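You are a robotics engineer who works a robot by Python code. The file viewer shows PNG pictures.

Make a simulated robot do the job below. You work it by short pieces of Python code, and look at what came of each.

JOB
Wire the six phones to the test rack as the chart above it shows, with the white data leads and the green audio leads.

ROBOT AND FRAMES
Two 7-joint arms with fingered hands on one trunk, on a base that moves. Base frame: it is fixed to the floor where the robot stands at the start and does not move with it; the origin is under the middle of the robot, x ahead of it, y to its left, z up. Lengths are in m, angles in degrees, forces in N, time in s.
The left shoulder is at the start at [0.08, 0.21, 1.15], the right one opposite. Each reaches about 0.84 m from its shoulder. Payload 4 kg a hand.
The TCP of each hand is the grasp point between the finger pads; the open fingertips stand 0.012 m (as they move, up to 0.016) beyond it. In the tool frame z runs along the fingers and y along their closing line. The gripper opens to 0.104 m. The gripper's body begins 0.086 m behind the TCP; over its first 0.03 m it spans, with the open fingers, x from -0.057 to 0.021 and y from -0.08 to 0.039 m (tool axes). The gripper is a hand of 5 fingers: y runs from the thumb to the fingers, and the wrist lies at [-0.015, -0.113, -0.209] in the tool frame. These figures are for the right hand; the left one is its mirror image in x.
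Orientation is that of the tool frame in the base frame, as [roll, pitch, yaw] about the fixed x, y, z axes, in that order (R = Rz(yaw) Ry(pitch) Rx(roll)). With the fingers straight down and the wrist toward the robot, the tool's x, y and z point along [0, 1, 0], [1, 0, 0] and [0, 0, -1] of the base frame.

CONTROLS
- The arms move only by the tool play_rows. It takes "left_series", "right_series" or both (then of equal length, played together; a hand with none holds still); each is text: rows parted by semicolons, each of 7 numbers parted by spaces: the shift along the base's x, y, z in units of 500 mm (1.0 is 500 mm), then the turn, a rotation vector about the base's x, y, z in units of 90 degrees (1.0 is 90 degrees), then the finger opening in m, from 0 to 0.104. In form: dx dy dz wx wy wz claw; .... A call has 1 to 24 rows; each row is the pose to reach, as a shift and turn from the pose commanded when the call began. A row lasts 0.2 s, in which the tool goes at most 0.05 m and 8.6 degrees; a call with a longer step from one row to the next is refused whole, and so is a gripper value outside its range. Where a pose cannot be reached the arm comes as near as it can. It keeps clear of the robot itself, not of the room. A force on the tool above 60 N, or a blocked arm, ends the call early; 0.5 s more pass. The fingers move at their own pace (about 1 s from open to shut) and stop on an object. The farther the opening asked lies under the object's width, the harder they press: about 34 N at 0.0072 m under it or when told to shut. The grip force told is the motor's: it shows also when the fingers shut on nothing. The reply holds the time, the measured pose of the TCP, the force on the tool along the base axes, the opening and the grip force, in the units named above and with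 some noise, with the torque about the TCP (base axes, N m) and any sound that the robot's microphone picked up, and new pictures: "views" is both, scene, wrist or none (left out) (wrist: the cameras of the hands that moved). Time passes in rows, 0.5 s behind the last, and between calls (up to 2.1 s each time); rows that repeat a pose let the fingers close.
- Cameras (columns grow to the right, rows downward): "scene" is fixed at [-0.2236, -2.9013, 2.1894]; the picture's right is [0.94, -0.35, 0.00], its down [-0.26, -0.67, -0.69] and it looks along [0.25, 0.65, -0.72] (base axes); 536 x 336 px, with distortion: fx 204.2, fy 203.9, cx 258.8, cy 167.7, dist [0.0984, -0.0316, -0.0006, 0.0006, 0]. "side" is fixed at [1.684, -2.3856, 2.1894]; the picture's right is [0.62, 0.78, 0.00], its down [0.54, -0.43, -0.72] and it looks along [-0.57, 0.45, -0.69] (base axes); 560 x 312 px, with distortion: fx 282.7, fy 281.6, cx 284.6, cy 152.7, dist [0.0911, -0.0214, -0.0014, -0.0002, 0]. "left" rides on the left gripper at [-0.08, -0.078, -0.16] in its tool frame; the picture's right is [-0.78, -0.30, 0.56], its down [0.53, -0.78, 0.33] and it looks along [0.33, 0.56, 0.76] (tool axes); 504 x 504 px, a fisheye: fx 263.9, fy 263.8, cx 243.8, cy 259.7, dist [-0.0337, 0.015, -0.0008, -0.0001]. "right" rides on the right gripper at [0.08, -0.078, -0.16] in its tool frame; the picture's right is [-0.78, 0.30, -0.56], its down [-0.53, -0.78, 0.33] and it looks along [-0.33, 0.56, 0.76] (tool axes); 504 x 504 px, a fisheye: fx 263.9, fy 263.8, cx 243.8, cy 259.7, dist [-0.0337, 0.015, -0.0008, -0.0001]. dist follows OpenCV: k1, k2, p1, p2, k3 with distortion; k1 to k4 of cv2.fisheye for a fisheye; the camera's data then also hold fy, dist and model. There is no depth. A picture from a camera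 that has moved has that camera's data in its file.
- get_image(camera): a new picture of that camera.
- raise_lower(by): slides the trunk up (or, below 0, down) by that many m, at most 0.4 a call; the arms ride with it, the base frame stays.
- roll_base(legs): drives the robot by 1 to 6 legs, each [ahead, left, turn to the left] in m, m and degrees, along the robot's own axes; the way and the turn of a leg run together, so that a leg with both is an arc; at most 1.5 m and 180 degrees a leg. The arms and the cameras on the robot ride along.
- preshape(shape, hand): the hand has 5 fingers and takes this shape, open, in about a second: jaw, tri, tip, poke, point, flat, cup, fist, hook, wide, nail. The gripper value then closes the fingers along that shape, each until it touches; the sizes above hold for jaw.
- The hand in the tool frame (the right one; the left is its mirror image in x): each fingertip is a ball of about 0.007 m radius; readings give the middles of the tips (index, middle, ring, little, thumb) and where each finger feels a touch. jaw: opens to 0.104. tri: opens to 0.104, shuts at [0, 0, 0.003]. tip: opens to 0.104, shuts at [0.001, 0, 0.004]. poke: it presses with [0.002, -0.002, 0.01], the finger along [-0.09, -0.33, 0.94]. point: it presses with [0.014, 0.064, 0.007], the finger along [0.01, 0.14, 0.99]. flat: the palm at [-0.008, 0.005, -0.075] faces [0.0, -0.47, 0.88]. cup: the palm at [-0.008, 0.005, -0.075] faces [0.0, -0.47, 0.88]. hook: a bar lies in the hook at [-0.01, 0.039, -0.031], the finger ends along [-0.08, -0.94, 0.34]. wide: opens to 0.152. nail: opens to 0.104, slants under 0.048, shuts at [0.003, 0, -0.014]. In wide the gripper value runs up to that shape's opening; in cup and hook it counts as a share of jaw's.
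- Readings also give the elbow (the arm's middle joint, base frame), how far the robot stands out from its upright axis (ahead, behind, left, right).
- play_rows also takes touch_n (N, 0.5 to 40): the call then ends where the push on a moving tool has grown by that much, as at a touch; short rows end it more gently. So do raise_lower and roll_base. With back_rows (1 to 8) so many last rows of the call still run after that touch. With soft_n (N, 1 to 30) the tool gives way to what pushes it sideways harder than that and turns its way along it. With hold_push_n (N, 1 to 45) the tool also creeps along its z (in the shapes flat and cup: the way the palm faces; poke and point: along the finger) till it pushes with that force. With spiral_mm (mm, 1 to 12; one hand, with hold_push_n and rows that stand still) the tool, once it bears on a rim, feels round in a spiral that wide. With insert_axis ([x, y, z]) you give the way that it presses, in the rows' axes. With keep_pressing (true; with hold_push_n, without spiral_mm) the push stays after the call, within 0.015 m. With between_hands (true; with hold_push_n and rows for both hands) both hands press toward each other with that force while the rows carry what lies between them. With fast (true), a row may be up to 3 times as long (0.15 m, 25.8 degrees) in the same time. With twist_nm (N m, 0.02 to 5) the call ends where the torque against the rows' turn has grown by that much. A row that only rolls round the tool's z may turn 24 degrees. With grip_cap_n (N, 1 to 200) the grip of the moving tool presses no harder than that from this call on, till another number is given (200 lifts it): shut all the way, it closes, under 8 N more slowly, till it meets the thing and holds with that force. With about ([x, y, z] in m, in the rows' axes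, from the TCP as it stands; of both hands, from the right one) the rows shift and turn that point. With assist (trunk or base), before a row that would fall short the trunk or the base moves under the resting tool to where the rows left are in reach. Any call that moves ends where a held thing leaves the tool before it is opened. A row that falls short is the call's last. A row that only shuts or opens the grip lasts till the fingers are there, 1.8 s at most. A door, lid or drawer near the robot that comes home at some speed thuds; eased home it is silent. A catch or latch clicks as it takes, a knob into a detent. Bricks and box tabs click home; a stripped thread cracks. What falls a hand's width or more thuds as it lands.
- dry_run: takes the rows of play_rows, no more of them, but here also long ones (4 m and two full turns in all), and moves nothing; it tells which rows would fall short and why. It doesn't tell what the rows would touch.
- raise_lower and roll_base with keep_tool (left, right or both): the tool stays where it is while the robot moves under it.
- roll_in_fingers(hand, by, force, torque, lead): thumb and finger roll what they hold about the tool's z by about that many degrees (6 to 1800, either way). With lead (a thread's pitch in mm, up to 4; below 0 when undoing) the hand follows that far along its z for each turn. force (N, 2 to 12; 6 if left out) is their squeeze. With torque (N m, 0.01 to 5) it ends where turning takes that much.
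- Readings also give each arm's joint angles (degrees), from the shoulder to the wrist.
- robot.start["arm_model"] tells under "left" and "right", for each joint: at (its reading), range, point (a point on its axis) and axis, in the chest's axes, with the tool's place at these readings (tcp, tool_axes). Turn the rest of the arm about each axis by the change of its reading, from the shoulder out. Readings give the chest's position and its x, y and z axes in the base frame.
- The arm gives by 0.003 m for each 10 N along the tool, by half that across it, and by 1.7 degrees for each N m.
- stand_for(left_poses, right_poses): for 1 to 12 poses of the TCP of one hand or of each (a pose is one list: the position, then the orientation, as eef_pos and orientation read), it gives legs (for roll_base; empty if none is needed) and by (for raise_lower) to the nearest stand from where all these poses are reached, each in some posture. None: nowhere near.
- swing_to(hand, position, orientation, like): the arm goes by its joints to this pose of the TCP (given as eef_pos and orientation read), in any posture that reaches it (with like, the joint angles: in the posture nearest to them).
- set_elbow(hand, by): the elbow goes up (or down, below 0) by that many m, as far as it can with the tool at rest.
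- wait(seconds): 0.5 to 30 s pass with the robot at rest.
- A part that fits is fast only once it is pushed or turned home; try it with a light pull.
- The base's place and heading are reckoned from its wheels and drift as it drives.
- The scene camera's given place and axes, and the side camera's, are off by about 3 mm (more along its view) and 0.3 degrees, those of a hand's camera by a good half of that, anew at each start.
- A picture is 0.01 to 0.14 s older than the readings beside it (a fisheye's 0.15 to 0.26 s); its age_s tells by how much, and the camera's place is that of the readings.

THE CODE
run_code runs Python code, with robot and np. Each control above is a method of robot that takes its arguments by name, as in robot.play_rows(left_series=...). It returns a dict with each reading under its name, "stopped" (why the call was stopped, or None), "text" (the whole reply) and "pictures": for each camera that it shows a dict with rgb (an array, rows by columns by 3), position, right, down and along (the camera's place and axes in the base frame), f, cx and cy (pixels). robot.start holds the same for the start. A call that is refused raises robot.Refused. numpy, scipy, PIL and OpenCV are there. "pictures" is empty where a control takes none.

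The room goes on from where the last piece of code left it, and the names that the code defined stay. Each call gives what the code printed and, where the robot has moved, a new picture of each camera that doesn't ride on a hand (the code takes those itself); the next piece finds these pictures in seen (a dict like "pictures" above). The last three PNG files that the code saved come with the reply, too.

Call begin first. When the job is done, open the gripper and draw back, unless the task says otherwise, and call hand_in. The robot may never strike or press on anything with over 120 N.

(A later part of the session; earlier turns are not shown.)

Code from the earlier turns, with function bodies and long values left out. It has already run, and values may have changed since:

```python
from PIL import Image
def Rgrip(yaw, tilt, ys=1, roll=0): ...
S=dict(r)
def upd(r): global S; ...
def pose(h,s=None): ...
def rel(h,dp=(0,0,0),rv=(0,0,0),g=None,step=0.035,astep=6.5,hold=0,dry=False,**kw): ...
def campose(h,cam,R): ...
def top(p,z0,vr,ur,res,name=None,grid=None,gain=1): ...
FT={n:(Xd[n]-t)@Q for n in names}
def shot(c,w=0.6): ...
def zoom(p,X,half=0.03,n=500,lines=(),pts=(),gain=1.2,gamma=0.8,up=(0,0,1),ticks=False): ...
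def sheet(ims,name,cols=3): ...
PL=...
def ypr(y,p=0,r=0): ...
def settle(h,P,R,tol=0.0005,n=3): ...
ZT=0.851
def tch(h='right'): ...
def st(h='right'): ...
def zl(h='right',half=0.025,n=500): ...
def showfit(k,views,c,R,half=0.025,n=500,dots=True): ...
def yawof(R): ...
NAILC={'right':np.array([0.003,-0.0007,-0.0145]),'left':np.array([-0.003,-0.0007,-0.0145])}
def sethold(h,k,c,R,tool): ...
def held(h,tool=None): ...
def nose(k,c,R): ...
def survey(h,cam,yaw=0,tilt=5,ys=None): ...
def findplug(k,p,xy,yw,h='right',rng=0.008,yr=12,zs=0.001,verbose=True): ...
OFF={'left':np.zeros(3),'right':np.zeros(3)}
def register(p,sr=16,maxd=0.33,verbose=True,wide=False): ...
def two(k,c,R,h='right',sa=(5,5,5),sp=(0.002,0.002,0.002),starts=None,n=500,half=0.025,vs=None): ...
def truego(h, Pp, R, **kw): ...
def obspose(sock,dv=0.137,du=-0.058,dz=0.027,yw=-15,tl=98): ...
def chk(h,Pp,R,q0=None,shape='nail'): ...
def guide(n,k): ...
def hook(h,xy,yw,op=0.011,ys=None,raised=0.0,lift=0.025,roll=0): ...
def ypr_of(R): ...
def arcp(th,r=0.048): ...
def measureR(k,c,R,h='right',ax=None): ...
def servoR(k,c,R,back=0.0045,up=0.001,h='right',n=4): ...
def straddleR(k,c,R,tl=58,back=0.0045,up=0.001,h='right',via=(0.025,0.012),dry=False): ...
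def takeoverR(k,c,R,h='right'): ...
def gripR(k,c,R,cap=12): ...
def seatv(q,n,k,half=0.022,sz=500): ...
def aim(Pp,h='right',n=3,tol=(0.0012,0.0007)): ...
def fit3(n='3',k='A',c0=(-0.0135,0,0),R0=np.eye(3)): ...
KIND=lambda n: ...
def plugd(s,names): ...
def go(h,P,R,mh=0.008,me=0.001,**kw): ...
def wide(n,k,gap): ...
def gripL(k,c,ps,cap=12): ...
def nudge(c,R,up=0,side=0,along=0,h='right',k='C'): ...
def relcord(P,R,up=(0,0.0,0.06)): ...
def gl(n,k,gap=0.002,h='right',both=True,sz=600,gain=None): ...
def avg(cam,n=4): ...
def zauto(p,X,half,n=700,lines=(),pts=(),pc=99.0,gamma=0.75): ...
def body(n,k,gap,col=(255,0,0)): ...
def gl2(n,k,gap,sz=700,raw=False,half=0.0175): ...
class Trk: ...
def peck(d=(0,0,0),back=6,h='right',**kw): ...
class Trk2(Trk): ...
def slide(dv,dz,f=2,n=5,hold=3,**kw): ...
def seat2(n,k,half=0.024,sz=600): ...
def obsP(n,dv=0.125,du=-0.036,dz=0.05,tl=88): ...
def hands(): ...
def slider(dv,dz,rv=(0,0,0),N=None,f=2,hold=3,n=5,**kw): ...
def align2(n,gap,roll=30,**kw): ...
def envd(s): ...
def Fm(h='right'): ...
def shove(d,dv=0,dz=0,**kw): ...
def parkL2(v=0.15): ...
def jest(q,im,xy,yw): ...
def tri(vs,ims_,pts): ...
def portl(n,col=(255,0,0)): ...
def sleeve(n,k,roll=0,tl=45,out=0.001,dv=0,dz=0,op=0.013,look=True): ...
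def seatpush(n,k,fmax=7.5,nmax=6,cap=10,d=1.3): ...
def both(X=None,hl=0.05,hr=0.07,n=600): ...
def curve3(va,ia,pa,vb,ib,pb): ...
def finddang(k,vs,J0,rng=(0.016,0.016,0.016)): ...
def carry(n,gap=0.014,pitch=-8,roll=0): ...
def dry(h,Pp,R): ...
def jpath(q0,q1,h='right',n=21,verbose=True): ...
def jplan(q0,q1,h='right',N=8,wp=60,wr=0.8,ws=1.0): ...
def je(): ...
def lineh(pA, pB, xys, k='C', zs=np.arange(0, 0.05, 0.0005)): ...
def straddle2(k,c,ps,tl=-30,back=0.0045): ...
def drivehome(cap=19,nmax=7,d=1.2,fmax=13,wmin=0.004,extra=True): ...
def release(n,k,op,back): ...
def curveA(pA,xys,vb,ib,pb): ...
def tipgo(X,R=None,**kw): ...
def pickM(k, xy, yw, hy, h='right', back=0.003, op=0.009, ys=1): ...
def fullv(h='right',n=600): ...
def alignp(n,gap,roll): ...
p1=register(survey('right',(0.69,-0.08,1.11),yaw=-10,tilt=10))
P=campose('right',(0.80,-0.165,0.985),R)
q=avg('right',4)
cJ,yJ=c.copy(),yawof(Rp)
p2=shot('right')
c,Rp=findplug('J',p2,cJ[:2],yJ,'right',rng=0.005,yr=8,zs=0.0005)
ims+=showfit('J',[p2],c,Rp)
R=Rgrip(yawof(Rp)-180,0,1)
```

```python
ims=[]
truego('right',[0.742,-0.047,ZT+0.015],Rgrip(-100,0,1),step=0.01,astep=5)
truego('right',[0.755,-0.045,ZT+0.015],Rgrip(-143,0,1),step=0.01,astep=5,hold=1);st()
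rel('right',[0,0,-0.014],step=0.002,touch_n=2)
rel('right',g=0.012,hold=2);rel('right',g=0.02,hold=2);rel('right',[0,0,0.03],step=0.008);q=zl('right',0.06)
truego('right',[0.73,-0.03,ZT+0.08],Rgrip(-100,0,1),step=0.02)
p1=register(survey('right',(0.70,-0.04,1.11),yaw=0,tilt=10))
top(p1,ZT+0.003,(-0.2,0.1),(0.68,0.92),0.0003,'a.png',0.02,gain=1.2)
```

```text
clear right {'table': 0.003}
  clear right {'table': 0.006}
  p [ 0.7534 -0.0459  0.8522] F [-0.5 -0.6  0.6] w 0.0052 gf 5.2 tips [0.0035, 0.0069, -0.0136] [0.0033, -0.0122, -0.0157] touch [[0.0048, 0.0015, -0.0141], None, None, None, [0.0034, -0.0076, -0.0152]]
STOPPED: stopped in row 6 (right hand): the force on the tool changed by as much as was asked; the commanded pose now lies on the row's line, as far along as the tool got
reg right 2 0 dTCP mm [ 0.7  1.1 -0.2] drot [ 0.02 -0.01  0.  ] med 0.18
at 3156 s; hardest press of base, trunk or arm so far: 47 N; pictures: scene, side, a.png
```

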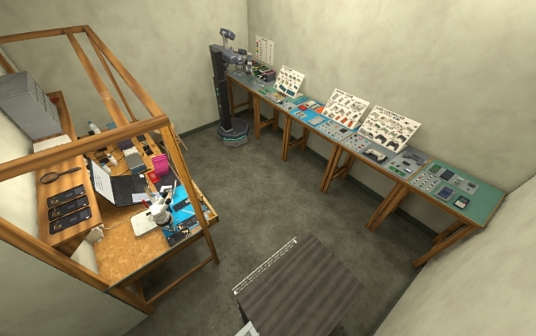

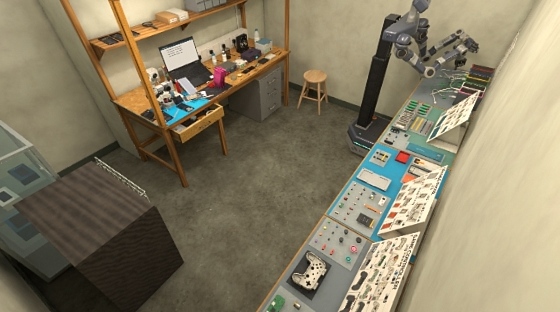

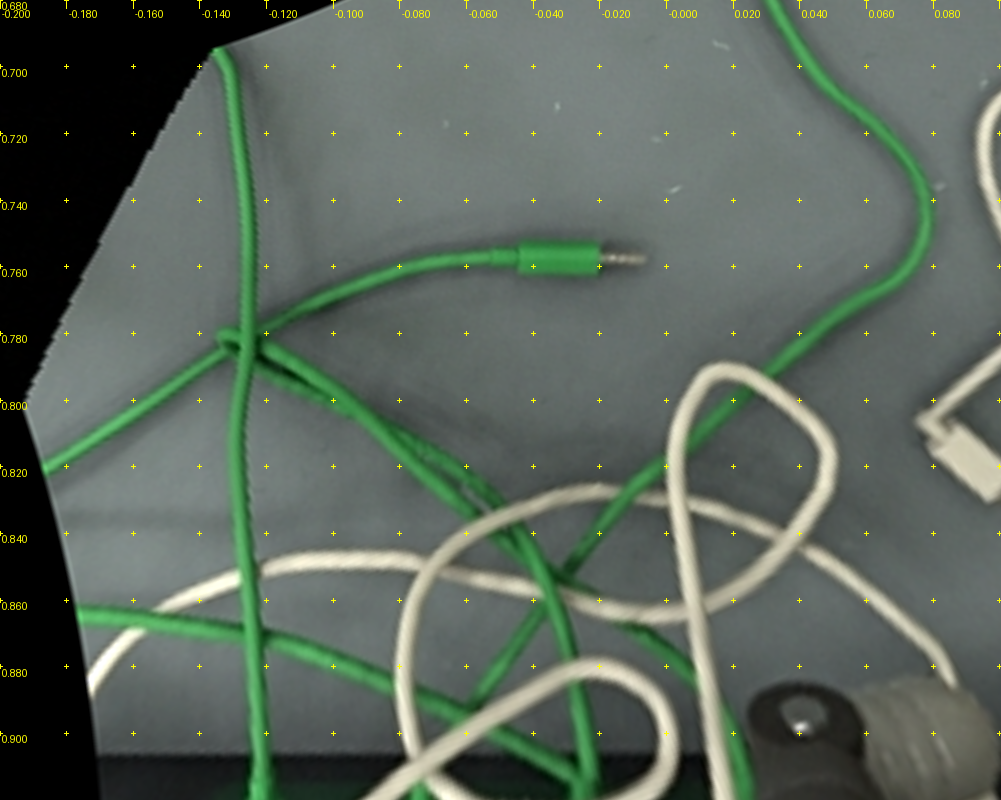

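```python
def pickM(k,xy,yw,hy,h='right',back=0.003,op=0.009,ys=1,tl=0):
    def hov(c,y,zh):
        R=Rgrip(hy,tl,ys);b=np.r_[c[:2],0]-ypr(y)@[back,0,0];b[2]=ZT+zh;go(h,b-R@NAILC[h],R,g=PL[k]['W']+op,hold=1,step=0.012);return b-R@NAILC[h],R
    P,R=hov(np.array(xy),yw,0.024);settle(h,P,R,0.001,1)
    p=shot(h);c,Rp=findplug(k,p,xy,yw,h,rng=0.005,yr=8);ims.extend(showfit(k,[p],c,Rp))
    hov(c,yawof(Rp),0.017);r=rel(h,[0,0,-0.02],step=0.002,touch_n=3);st(h)
    p=shot(h);c,Rp=findplug(k,p,c[:2],yawof(Rp),h,rng=0.004,yr=4,zs=0.0015);ims.extend(showfit(k,[p],c,Rp))
    P,R=p['tool'];e=(c-ypr(yawof(Rp))@[back,0,0]-P)@R-NAILC[h];print('  offset in tool mm',(e*1e3).round(1),'plug yaw',round(yawof(Rp),1));return c,Rp
ims=[]
c,Rp=findplug('J',p1,(0.757,-0.032),90,'right',rng=0.006,yr=8,zs=0.0005);cJ,yJ=c.copy(),yawof(Rp)
truego('right',[0.74,-0.03,ZT+0.09],Rgrip(30,5,1),g=0.018,step=0.02)
for y in (70,76,82): dry('right',[0.757,-0.035,ZT+0.005],Rgrip(y,12,1))
truego('right',[0.75,-0.032,ZT+0.06],Rgrip(70,12,1),g=0.018,step=0.02,hold=1);je()
c,Rp=pickM('J',cJ[:2],yJ,74,tl=12,back=0.004);je();zl('right',0.04);sheet(ims,'a.png')
```

```text
fit J c [ 0.757  -0.0324  0.8555] ypr [87.1  1.2  0. ] score 22.7 inl 49 / 70
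[0.757, -0.035, 0.856] every row is in reach {'table': -0.004, 'plugs': 0.029}
[0.757, -0.035, 0.856] every row is in reach {'table': -0.004, 'plugs': 0.028}
[0.757, -0.035, 0.856] every row is in reach {'table': -0.004, 'plugs': 0.027}
  q [ -26.   61.  -32.   42.   67. -102. -112.] elb [ 0.644 -0.309  1.046] w 0.018 0.1
  clear right {'table': 0.015}
fit J c [ 0.7567 -0.0341  0.8554] ypr [89.7  1.4 -0. ] score 19.7 inl 38 / 47
  clear right {'table': 0.008}
STOPPED: stopped in row 6 (right hand): the force on the tool changed by as much as was asked; the commanded pose now lies on the row's line, as far along as the tool got
  p [ 0.7588 -0.0327  0.8464] F [-0.3  0.1  1.4] w 0.0178 gf 0.0 tips [0.0029, 0.0167, -0.0132] [0.0037, -0.0166, -0.0148] touch [[0.0071, 0.0126, -0.006], None, None, None, None]
fit J c [ 0.7554 -0.0316  0.8552] ypr [89.   0.3 -0. ] score 25.0 inl 49 / 66
  offset in tool mm [-1.1  3.3  5.1] plug yaw 89.0
  q [ -27.   61.  -33.   32.   66.  -99. -124.] elb [ 0.641 -0.302  1.047] w 0.0178 0.0
at 3165 s; hardest press of base, trunk or arm so far: 47 N; pictures: scene, side, a.png
```

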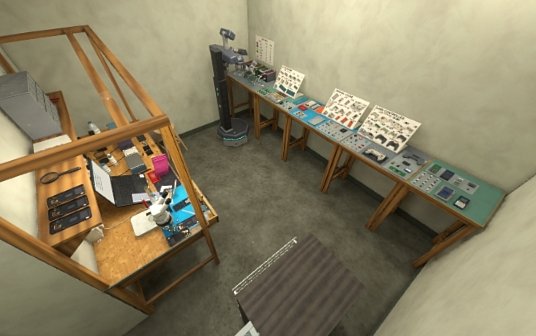

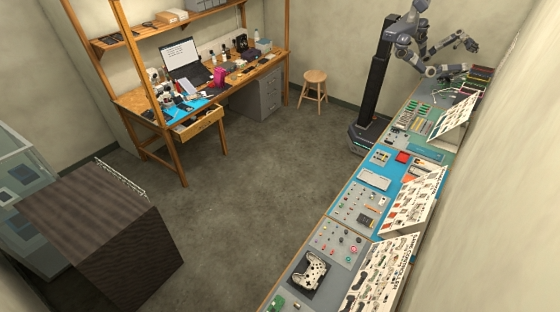

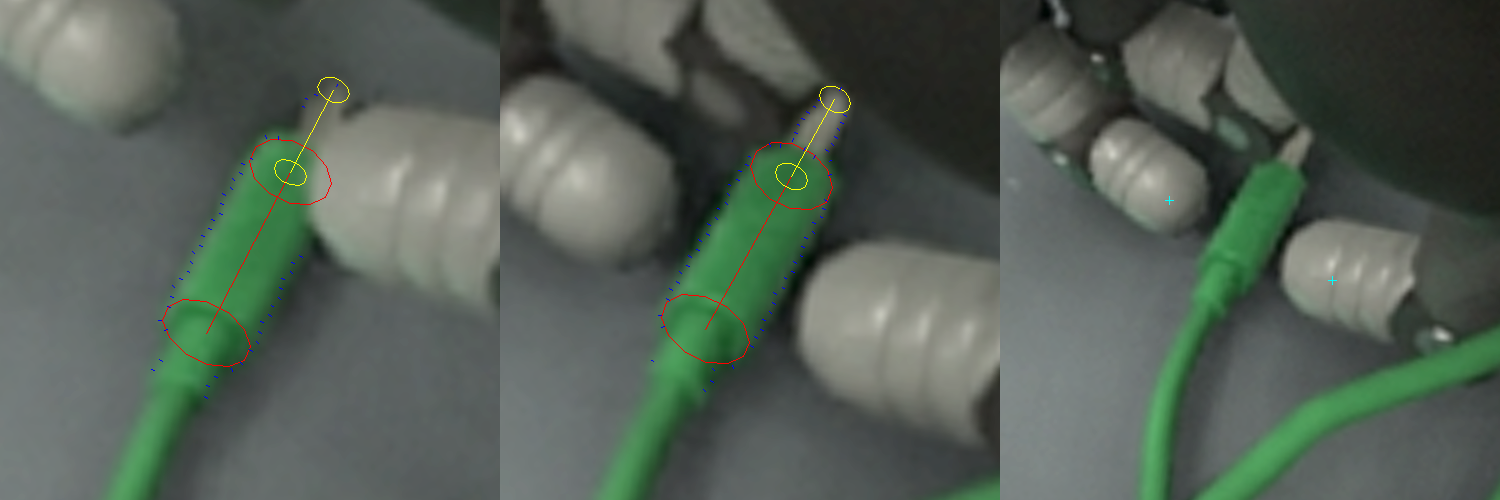

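```python
ims=[]
rel('right',[0,0,0.012],step=0.004)
c,Rp=pickM('J',c[:2],89,70,tl=2,back=0.004);je();zl('right',0.04);sheet(ims,'a.png')
```

```text
clear right {'table': 0.012}
fit J c [ 0.7577 -0.0332  0.8555] ypr [89.4  1.1 -0.1] score 20.7 inl 42 / 54
  clear right {'table': 0.008}
STOPPED: stopped in row 7 (right hand): the force on the tool changed by as much as was asked; the commanded pose now lies on the row's line, as far along as the tool got
  p [ 0.7586 -0.033   0.8436] F [-0.3  0.1  1.1] w 0.0174 gf 0.1 tips [0.0031, 0.016, -0.0142] [0.0037, -0.0166, -0.0148] touch [[0.0077, 0.0116, -0.0062], None, None, None, None]
fit J c [ 0.756  -0.0318  0.8548] ypr [89.7  1.7  0. ] score 22.5 inl 47 / 59
  offset in tool mm [0.1 2.2 3.1] plug yaw 89.7
  q [ -33.   68.  -33.   16.   64.  -99. -120.] elb [ 0.643 -0.269  1.082] w 0.0177 0.0
at 3172 s; hardest press of base, trunk or arm so far: 47 N; pictures: scene, side, a.png
```

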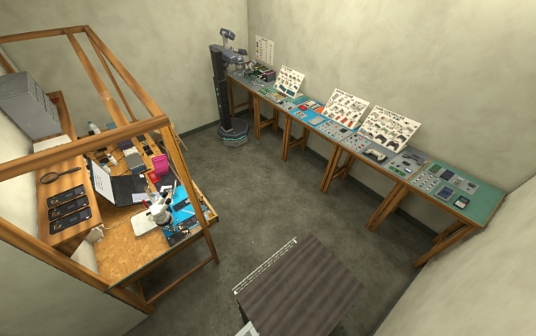

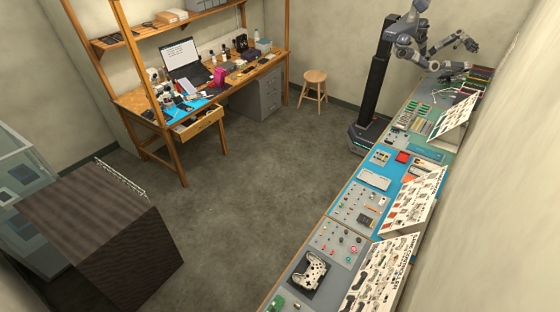

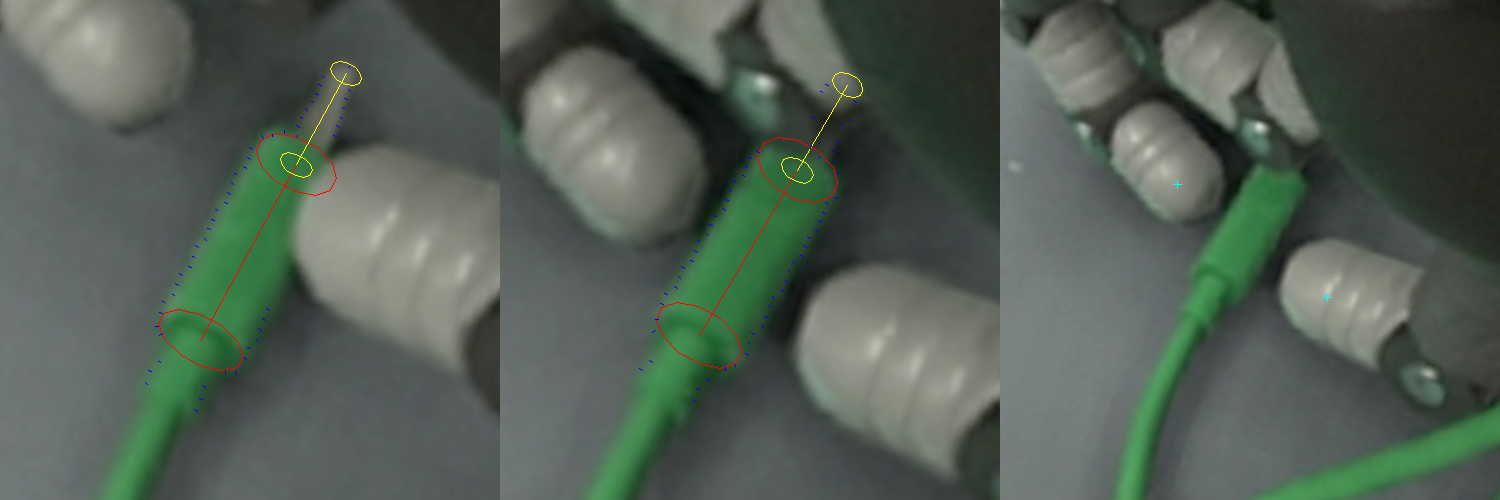

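```python
ims=[]
rel('right',hold=3,hold_push_n=4)
rel('right',g=0,hold=5,hold_push_n=4.5,grip_cap_n=5);st()
rel('right',[0,0,0.016],step=0.005,hold=2);st();zl('right',0.03)
def tavg(h='right',n=4):
    T=[];W=[]
    for i in range(n):
        upd(robot.wait(seconds=0.5));t=tch(h)
        if t and t[0] and t[4]: T.append([t[0],t[4]]);W.append(S[h+'_grip_width'])
    T=np.array(T).mean(0);print('  contacts mm',(T*1e3).round(1).tolist(),'w',round(np.mean(W)*1e3,1),'gf',S[h+'_grasp_force']);return T
T=tavg(n=2)
sheet(ims,'a.png')
```

```text
p [ 0.7584 -0.0323  0.8428] F [-1.1  0.4  4. ] w 0.0076 gf 4.8 tips [0.0035, 0.0089, -0.0149] [0.0036, -0.0118, -0.0163] touch [[0.0057, 0.0086, -0.0086], None, None, None, [0.0038, -0.0053, -0.015]]
  p [ 0.7593 -0.0336  0.8574] F [-0.5  0.5 -0.7] w 0.0066 gf 4.7 tips [0.0041, 0.0081, -0.014] [0.0026, -0.0121, -0.0147] touch [[0.0033, 0.0045, -0.0136], None, None, None, [0.0037, -0.0052, -0.0146]]
  contacts mm [[2.5, 3.9, -12.9], [3.8, -5.5, -14.0]] w 6.6 gf 5.1
at 3178 s; hardest press of base, trunk or arm so far: 47 N; pictures: scene, side, a.png
```

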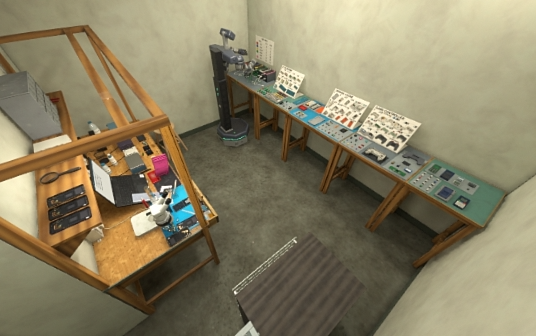

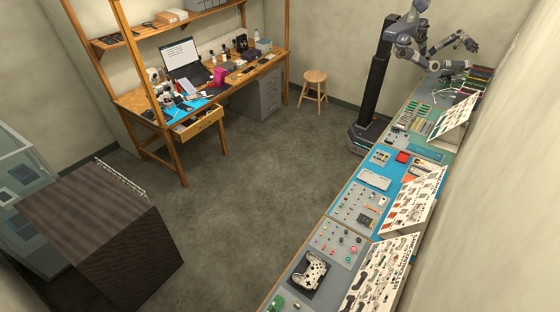

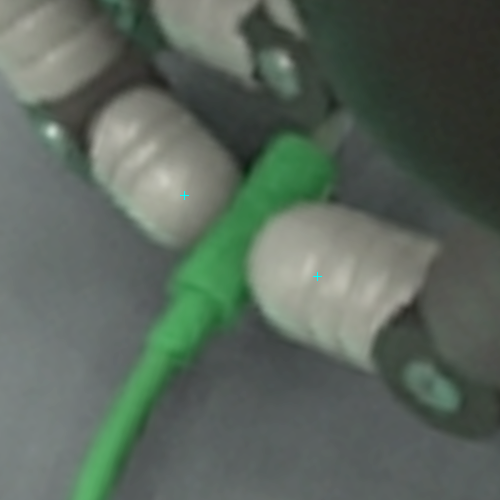

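```python
ims=[]
P,Rt=pose('right');sethold('right','J',P+Rt@[0.0,-0.0007,-0.0125],Rt@Rgrip(0,0,1).T@ypr(3,-8,0),(P,Rt))
truego('right',[0.74,-0.06,0.925],Rgrip(65,0,1),step=0.013,grip_cap_n=6);st()
truego('right',[0.75,-0.105,0.975],Rgrip(50,0,1),step=0.013);st()
truego('right',[0.785,-0.125,0.972],Rgrip(22,0,1,10),step=0.013,astep=6);st()
truego('right',[0.82,-0.122,0.968],Rgrip(0,0,1,28),step=0.013,astep=6);st()
Pl,Rl=obspose('greenJ',dv=0.142,du=-0.044,dz=0.05,tl=88);go('left',Pl+[-0.015,0.03,0.015],Rl);go('left',Pl,Rl)
align2('greenJ',0.018,roll=30);print(hands())
gl2('greenJ','J',0.018,half=0.035,sz=600)
c,R=two('J',None,None,vs=[gl.p,gl.q],half=0.026,n=600,starts=[((0,0,0),(0,a,0)) for a in (-8,0,8)]);print(ypr_of(R),'err mm',((nose('J',c,R)-FT['greenJ'])*1e3).round(1));sheet(ims,'a.png',2)
```

```text
clear right {'table': 0.018}
  p [ 0.7396 -0.0573  0.9106] F [-0.5 -0.4 -0.3] w 0.005 gf 6.1 tips [0.0045, 0.0084, -0.0137] [0.0021, -0.0117, -0.0163] touch [[0.0029, 0.003, -0.0123], None, None, None, [0.0042, -0.0048, -0.0141]]
  p [ 0.7533 -0.1016  0.9618] F [ 0.6  0.2 -0.2] w 0.005 gf 6.1 tips [0.0045, 0.0084, -0.0137] [0.0021, -0.0117, -0.0163] touch [[0.0028, 0.0024, -0.0129], None, None, None, [0.0039, -0.0048, -0.0136]]
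  p [ 0.7856 -0.1213  0.9586] F [ 0.4 -0.2  0.6] w 0.005 gf 5.8 tips [0.0045, 0.0084, -0.0137] [0.0021, -0.0117, -0.0163] touch [[0.0025, 0.0032, -0.0133], None, None, None, [0.0039, -0.0049, -0.0143]]
  p [ 0.8256 -0.1155  0.9561] F [ 0.3  0.9 -0.4] w 0.005 gf 6.0 tips [0.0045, 0.0084, -0.0137] [0.0021, -0.0117, -0.0163] touch [[0.0033, 0.0028, -0.0133], None, None, None, [0.0038, -0.0049, -0.0145]]
  hand ypr [ 1.4  8.4 30. ]
  clear right {'rack': 0.007, 'plugs': 0.013}
0.026
  reg False True
  p [ 0.8596 -0.1122  0.9504] F [-0.3  0.3  0.1] w 0.005 gf 6.3 tips [0.0045, 0.0084, -0.0137] [0.0021, -0.0117, -0.0163] touch [[0.003, 0.0033, -0.0129], None, None, None, [0.0039, -0.0057, -0.014]]
fit J c [ 0.8606 -0.118   0.9617] ypr [ 6.7 -1.5 30.3] score 32.9 inl 58 / 90
   nose [ 0.8861 -0.115   0.9624] in tool [  1.3   0.5 -12.2]
[ 6.7 -1.5 30.3] err mm [-21.7   3.1   0.1]
at 3192 s; hardest press of base, trunk or arm so far: 47 N; pictures: scene, side, a.png
```

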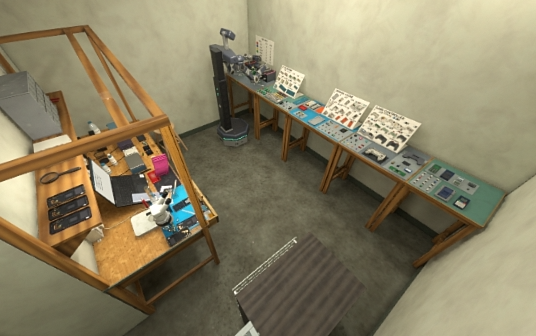

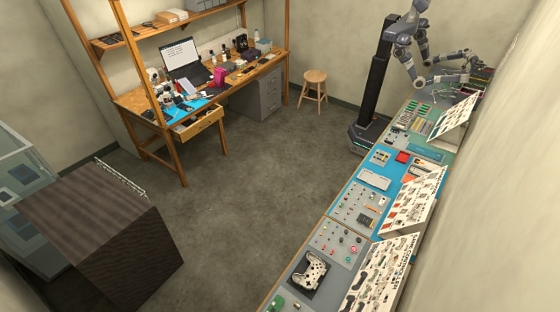

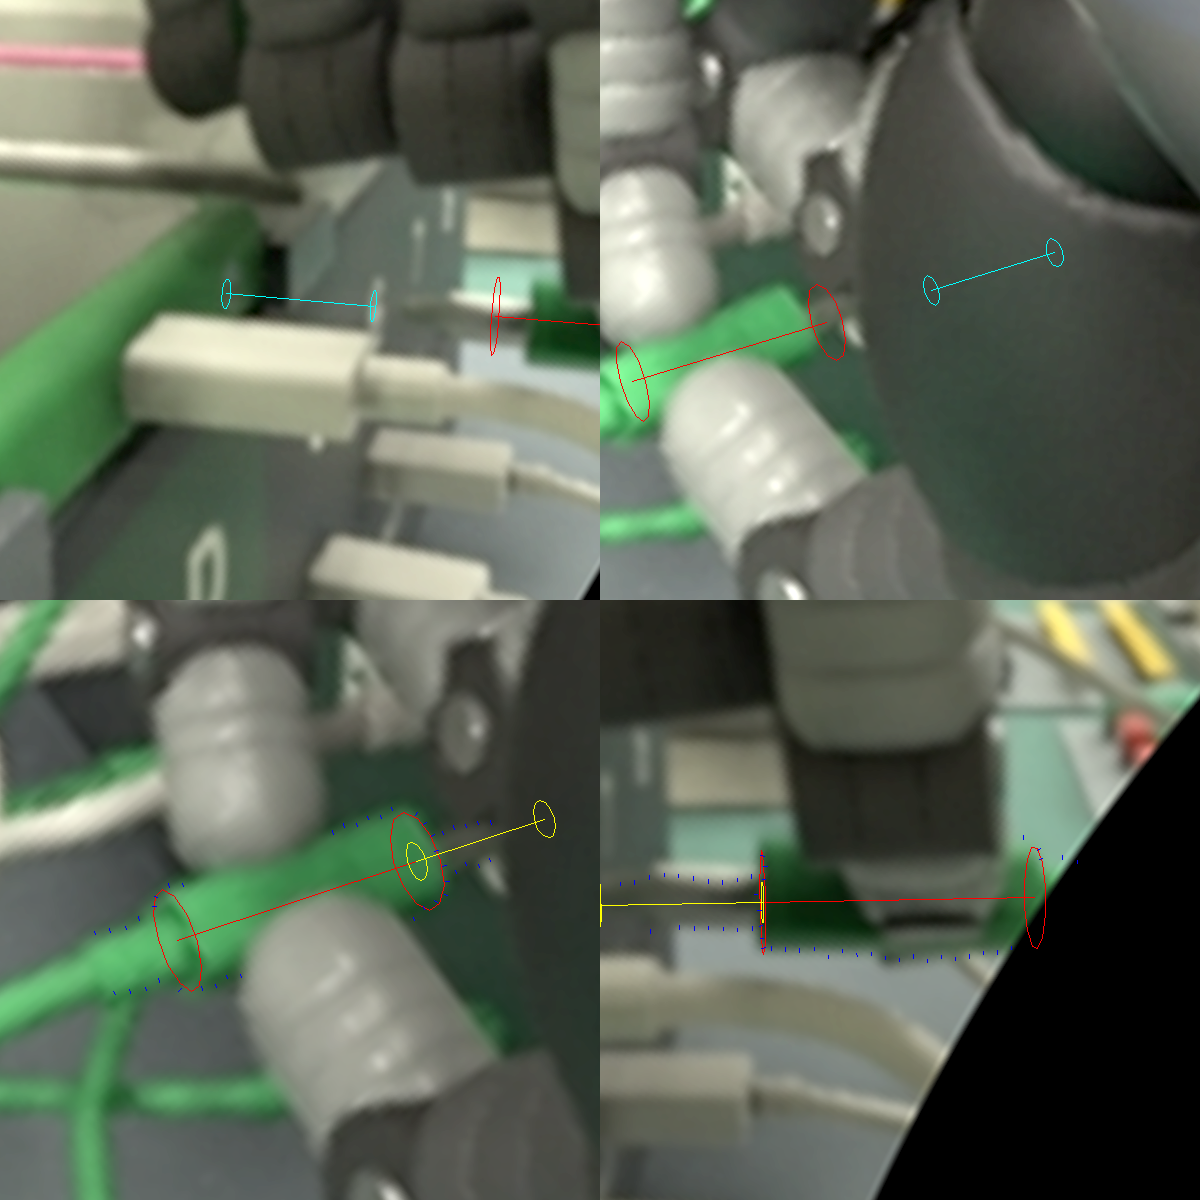

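```python
ims=[]
print(OFF)
rel('left',[0.003,0.002,0.006],hold=1)
p=shot('left',0.5);q=register(p,verbose=True);print(OFF,hands(),q['position'])
gl2('greenJ','J',0.021,half=0.035,sz=600)
c,R=two('J',None,None,vs=[gl.p,gl.q],half=0.026,n=600);print(ypr_of(R),'err mm',((nose('J',c,R)-FT['greenJ'])*1e3).round(1));sheet(ims,'a.png',2)
```

```text
{'left': array([-0.0006,  0.0025, -0.0005]), 'right': array([0.0002, 0.0001, 0.    ])}
reg left 1 21 dTCP mm [-1.6  2.8  0.1] drot [-0.   -0.25  0.13] med 0.32
{'left': array([-0.0011,  0.0025, -0.0005]), 'right': array([0.0002, 0.0001, 0.    ])} 0.033 [0.8658 0.0268 1.0154]
  reg True True
  p [ 0.8596 -0.1122  0.9504] F [-0.1  0.1 -0.6] w 0.005 gf 5.7 tips [0.0045, 0.0084, -0.0137] [0.0021, -0.0117, -0.0163] touch [[0.0024, 0.0034, -0.0126], None, None, None, [0.004, -0.0046, -0.0142]]
fit J c [ 0.8611 -0.1164  0.9606] ypr [ 3.  -5.9 30.8] score 31.4 inl 56 / 85
   nose [ 0.8866 -0.1151  0.9632] in tool [  0.6   1.3 -10.6]
[ 3.  -5.9 30.8] err mm [-21.2   3.    1. ]
at 3195 s; hardest press of base, trunk or arm so far: 47 N; pictures: scene, side, a.png
```

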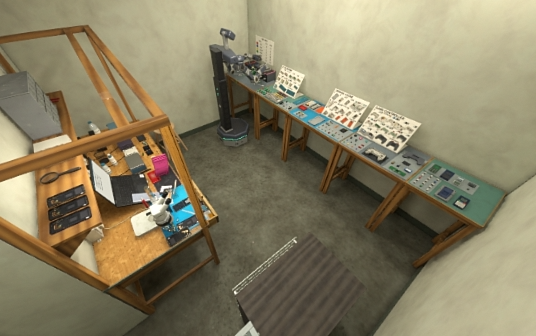

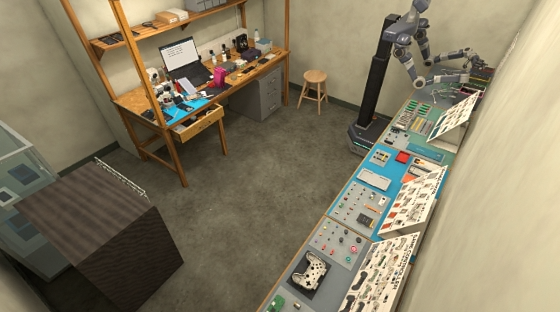

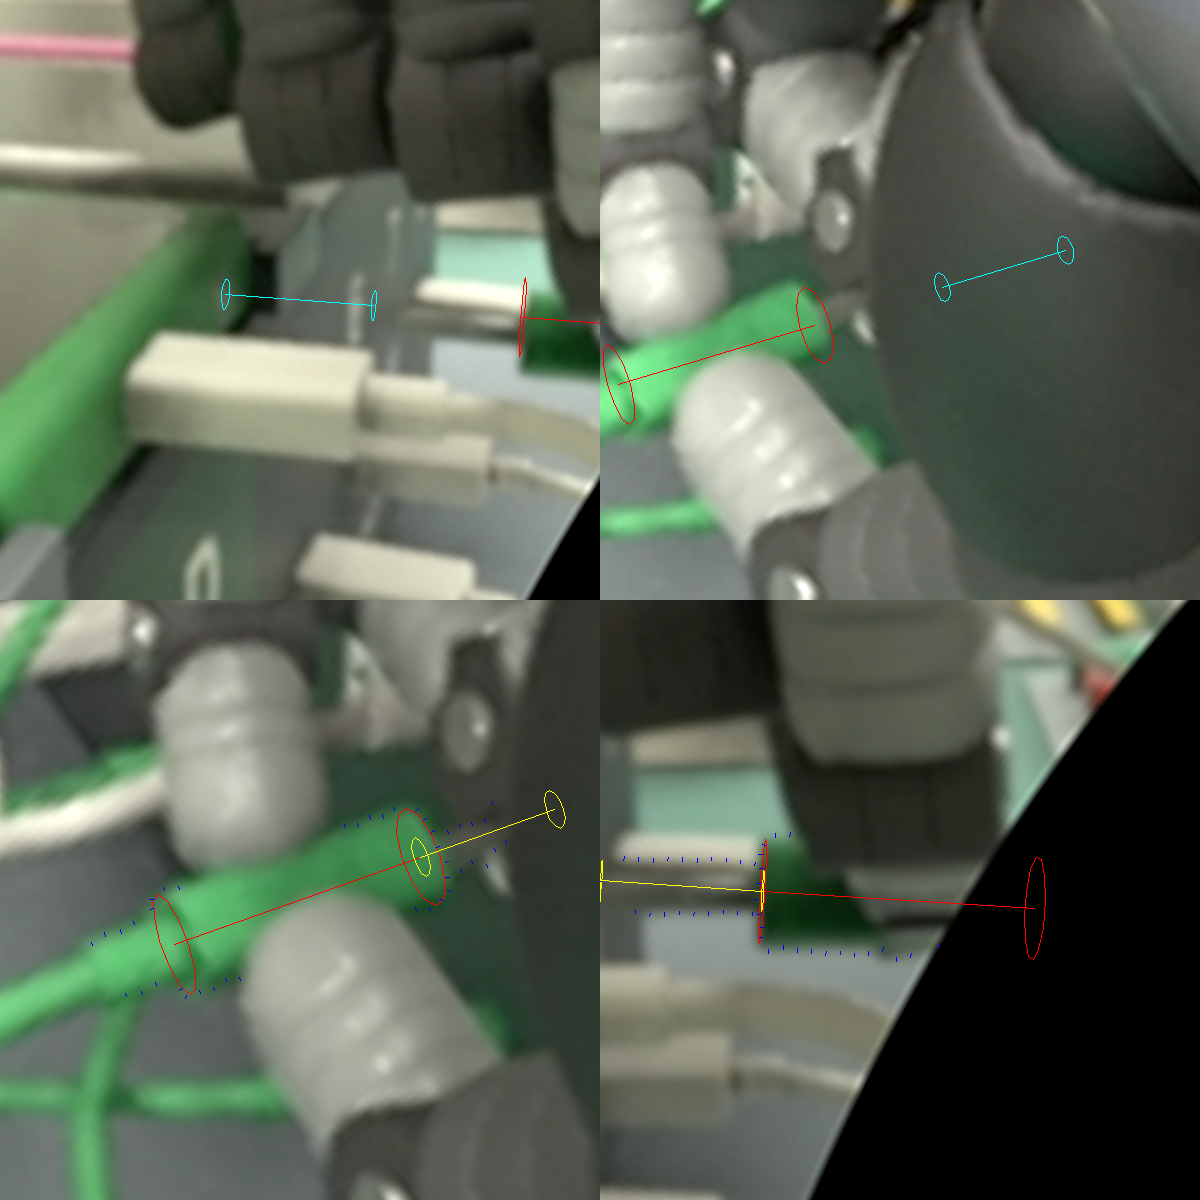

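```python
def meas(n,k,gap,half=0.022,**kw):
    gl2(n,k,gap,half=half,sz=600)
    c,R=two(k,None,None,vs=[gl.p,gl.q],half=0.026,n=600,**kw);e=(nose(k,c,R)-FT[n])*1e3;print(ypr_of(R),'err mm',e.round(1));sheet(ims,'a.png',2);return c,R,e
ims=[]
c,R=held('right');sethold('right','J',c,ypr(4,-4.5,30),pose('right'))
align2('greenJ',0.005,roll=32);print(hands())
c,R,e=meas('greenJ','J',0.005)
```

```text
hand ypr [-1.9 13.5 32. ]
  clear right {'rack': 0.001, 'plugs': 0.003}
0.032
  reg True True
  p [ 0.8742 -0.1133  0.9531] F [-0.2  0.6 -0.2] w 0.005 gf 6.0 tips [0.0045, 0.0084, -0.0137] [0.0021, -0.0117, -0.0163] touch [[0.0027, 0.0027, -0.0125], None, None, None, [0.0032, -0.0046, -0.0141]]
fit J c [ 0.877  -0.1188  0.9628] ypr [-2.2 -1.  32.6] score 34.1 inl 57 / 74
   nose [ 0.9026 -0.1198  0.9632] in tool [-0.   0.2 -9.4]
[-2.2 -1.  32.6] err mm [-5.2 -1.6  1. ]
at 3197 s; hardest press of base, trunk or arm so far: 47 N; pictures: scene, side, a.png
```

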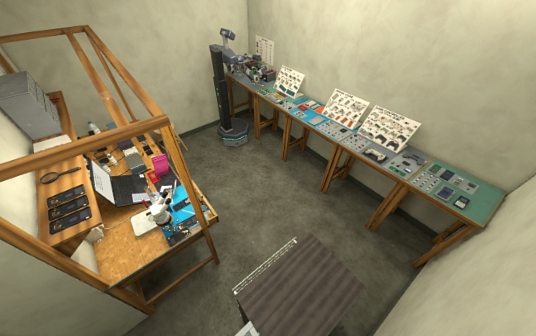

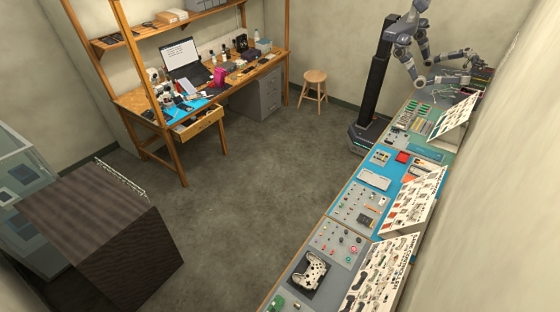

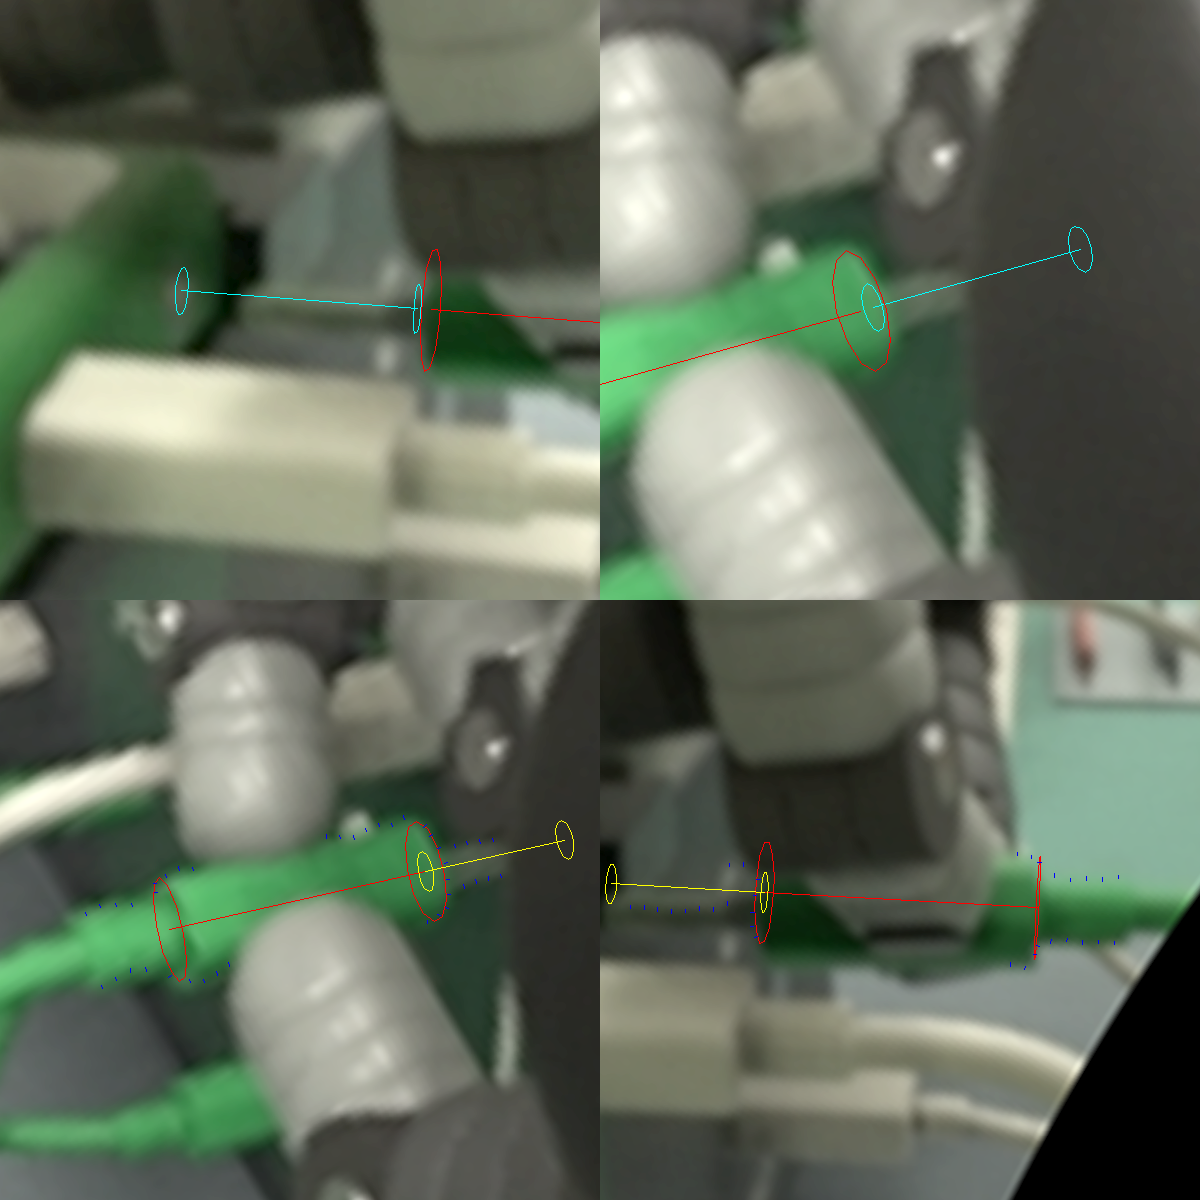

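```python
def close2(n,k,gap,half=0.012,sz=600,g=2.6):
    q=avg('left',5);p=avg('right',3);gl.q,gl.p=q,p;L=guide(n,k)+body(n,k,gap)
    X=FT[n]+[-0.007,0,0];Y=FT[n]+[-0.014-gap,0,0]
    ims.append(zoom(q,X,half,sz,gain=g,gamma=0.8,lines=L));ims.append(zauto(p,Y,half*1.3,sz,lines=L))
    ims.append(zoom(q,X,half,sz,gain=g,gamma=0.8));ims.append(zauto(p,Y,half*1.3,sz));print('  reg',q['ok'],p['ok']);st();sheet(ims,'a.png',2)
ims=[]
rel('right',[0.0033,-0.0004,0.0002],step=0.001,hold=2)
close2('greenJ','J',0.002)
```

```text
reg True True
  p [ 0.8792 -0.1131  0.9533] F [ 0.2 -0.   0.2] w 0.005 gf 6.1 tips [0.0045, 0.0084, -0.0137] [0.0021, -0.0117, -0.0163] touch [[0.0028, 0.0024, -0.0131], None, None, None, [0.0038, -0.0053, -0.0144]]
at 3199 s; hardest press of base, trunk or arm so far: 47 N; pictures: scene, side, a.png
```

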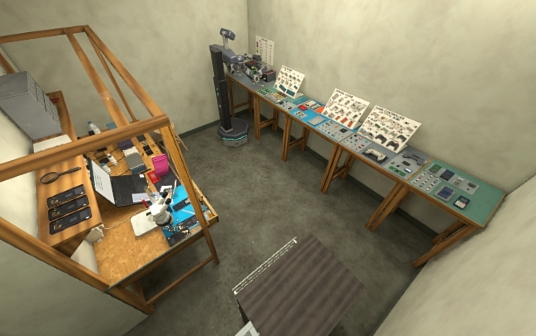

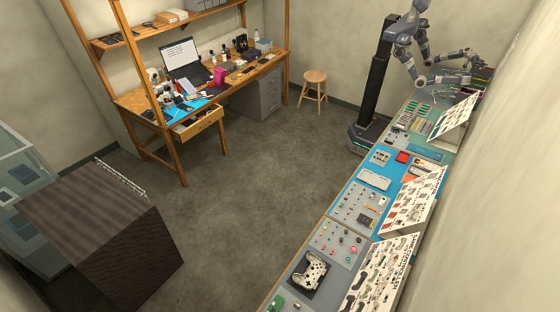

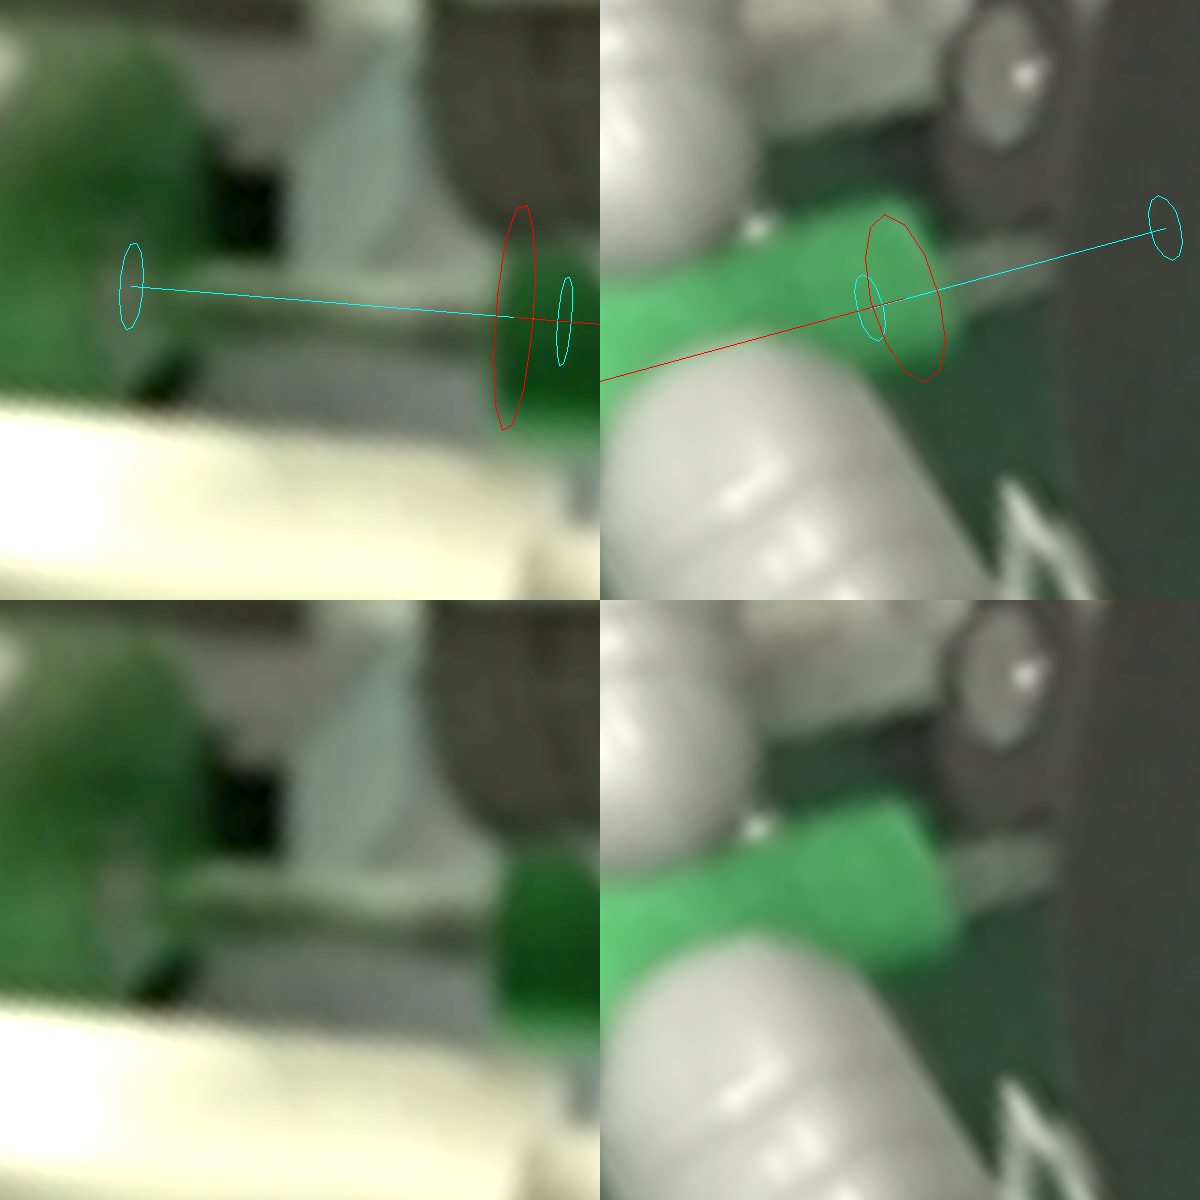

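```python
ims=[]
P0=pose('right')[0]
for i,d in enumerate((2,1.5,1.5)):
    r=shove(d,-0.3 if i==0 else 0,-0.1 if i==0 else 0);print(((pose('right')[0]-P0)*1e3).round(1))
    if Fm()[0]<-1.5: break
close2('greenJ','J',-0.003)
```

```text
shove 2 F [-0.4  0.4 -0.5] w 0.005 gf 5.8  [[0.0026, 0.0026, -0.0131], [0.0039, -0.0049, -0.0135]]
[ 2.6 -0.6 -0.3]
  shove 1.5 F [-0.2  0.5  0.1] w 0.005 gf 6.2  [[0.003, 0.003, -0.0131], [0.0045, -0.0052, -0.0127]]
[ 3.2 -0.9  0. ]
  shove 1.5 F [-1.5  0.5  0.1] w 0.005 gf 6.4  [[0.0017, 0.0046, -0.0132], [0.0049, -0.0046, -0.0129]]
[ 4.9 -1.5 -0.4]
  reg True False
  p [ 0.8841 -0.1146  0.9529] F [-0.9 -0.1  0.3] w 0.005 gf 5.8 tips [0.0045, 0.0084, -0.0137] [0.0021, -0.0117, -0.0163] touch [[0.0026, 0.0047, -0.0135], None, None, None, [0.0045, -0.006, -0.013]]
at 3204 s; hardest press of base, trunk or arm so far: 47 N; pictures: scene, side, a.png
```

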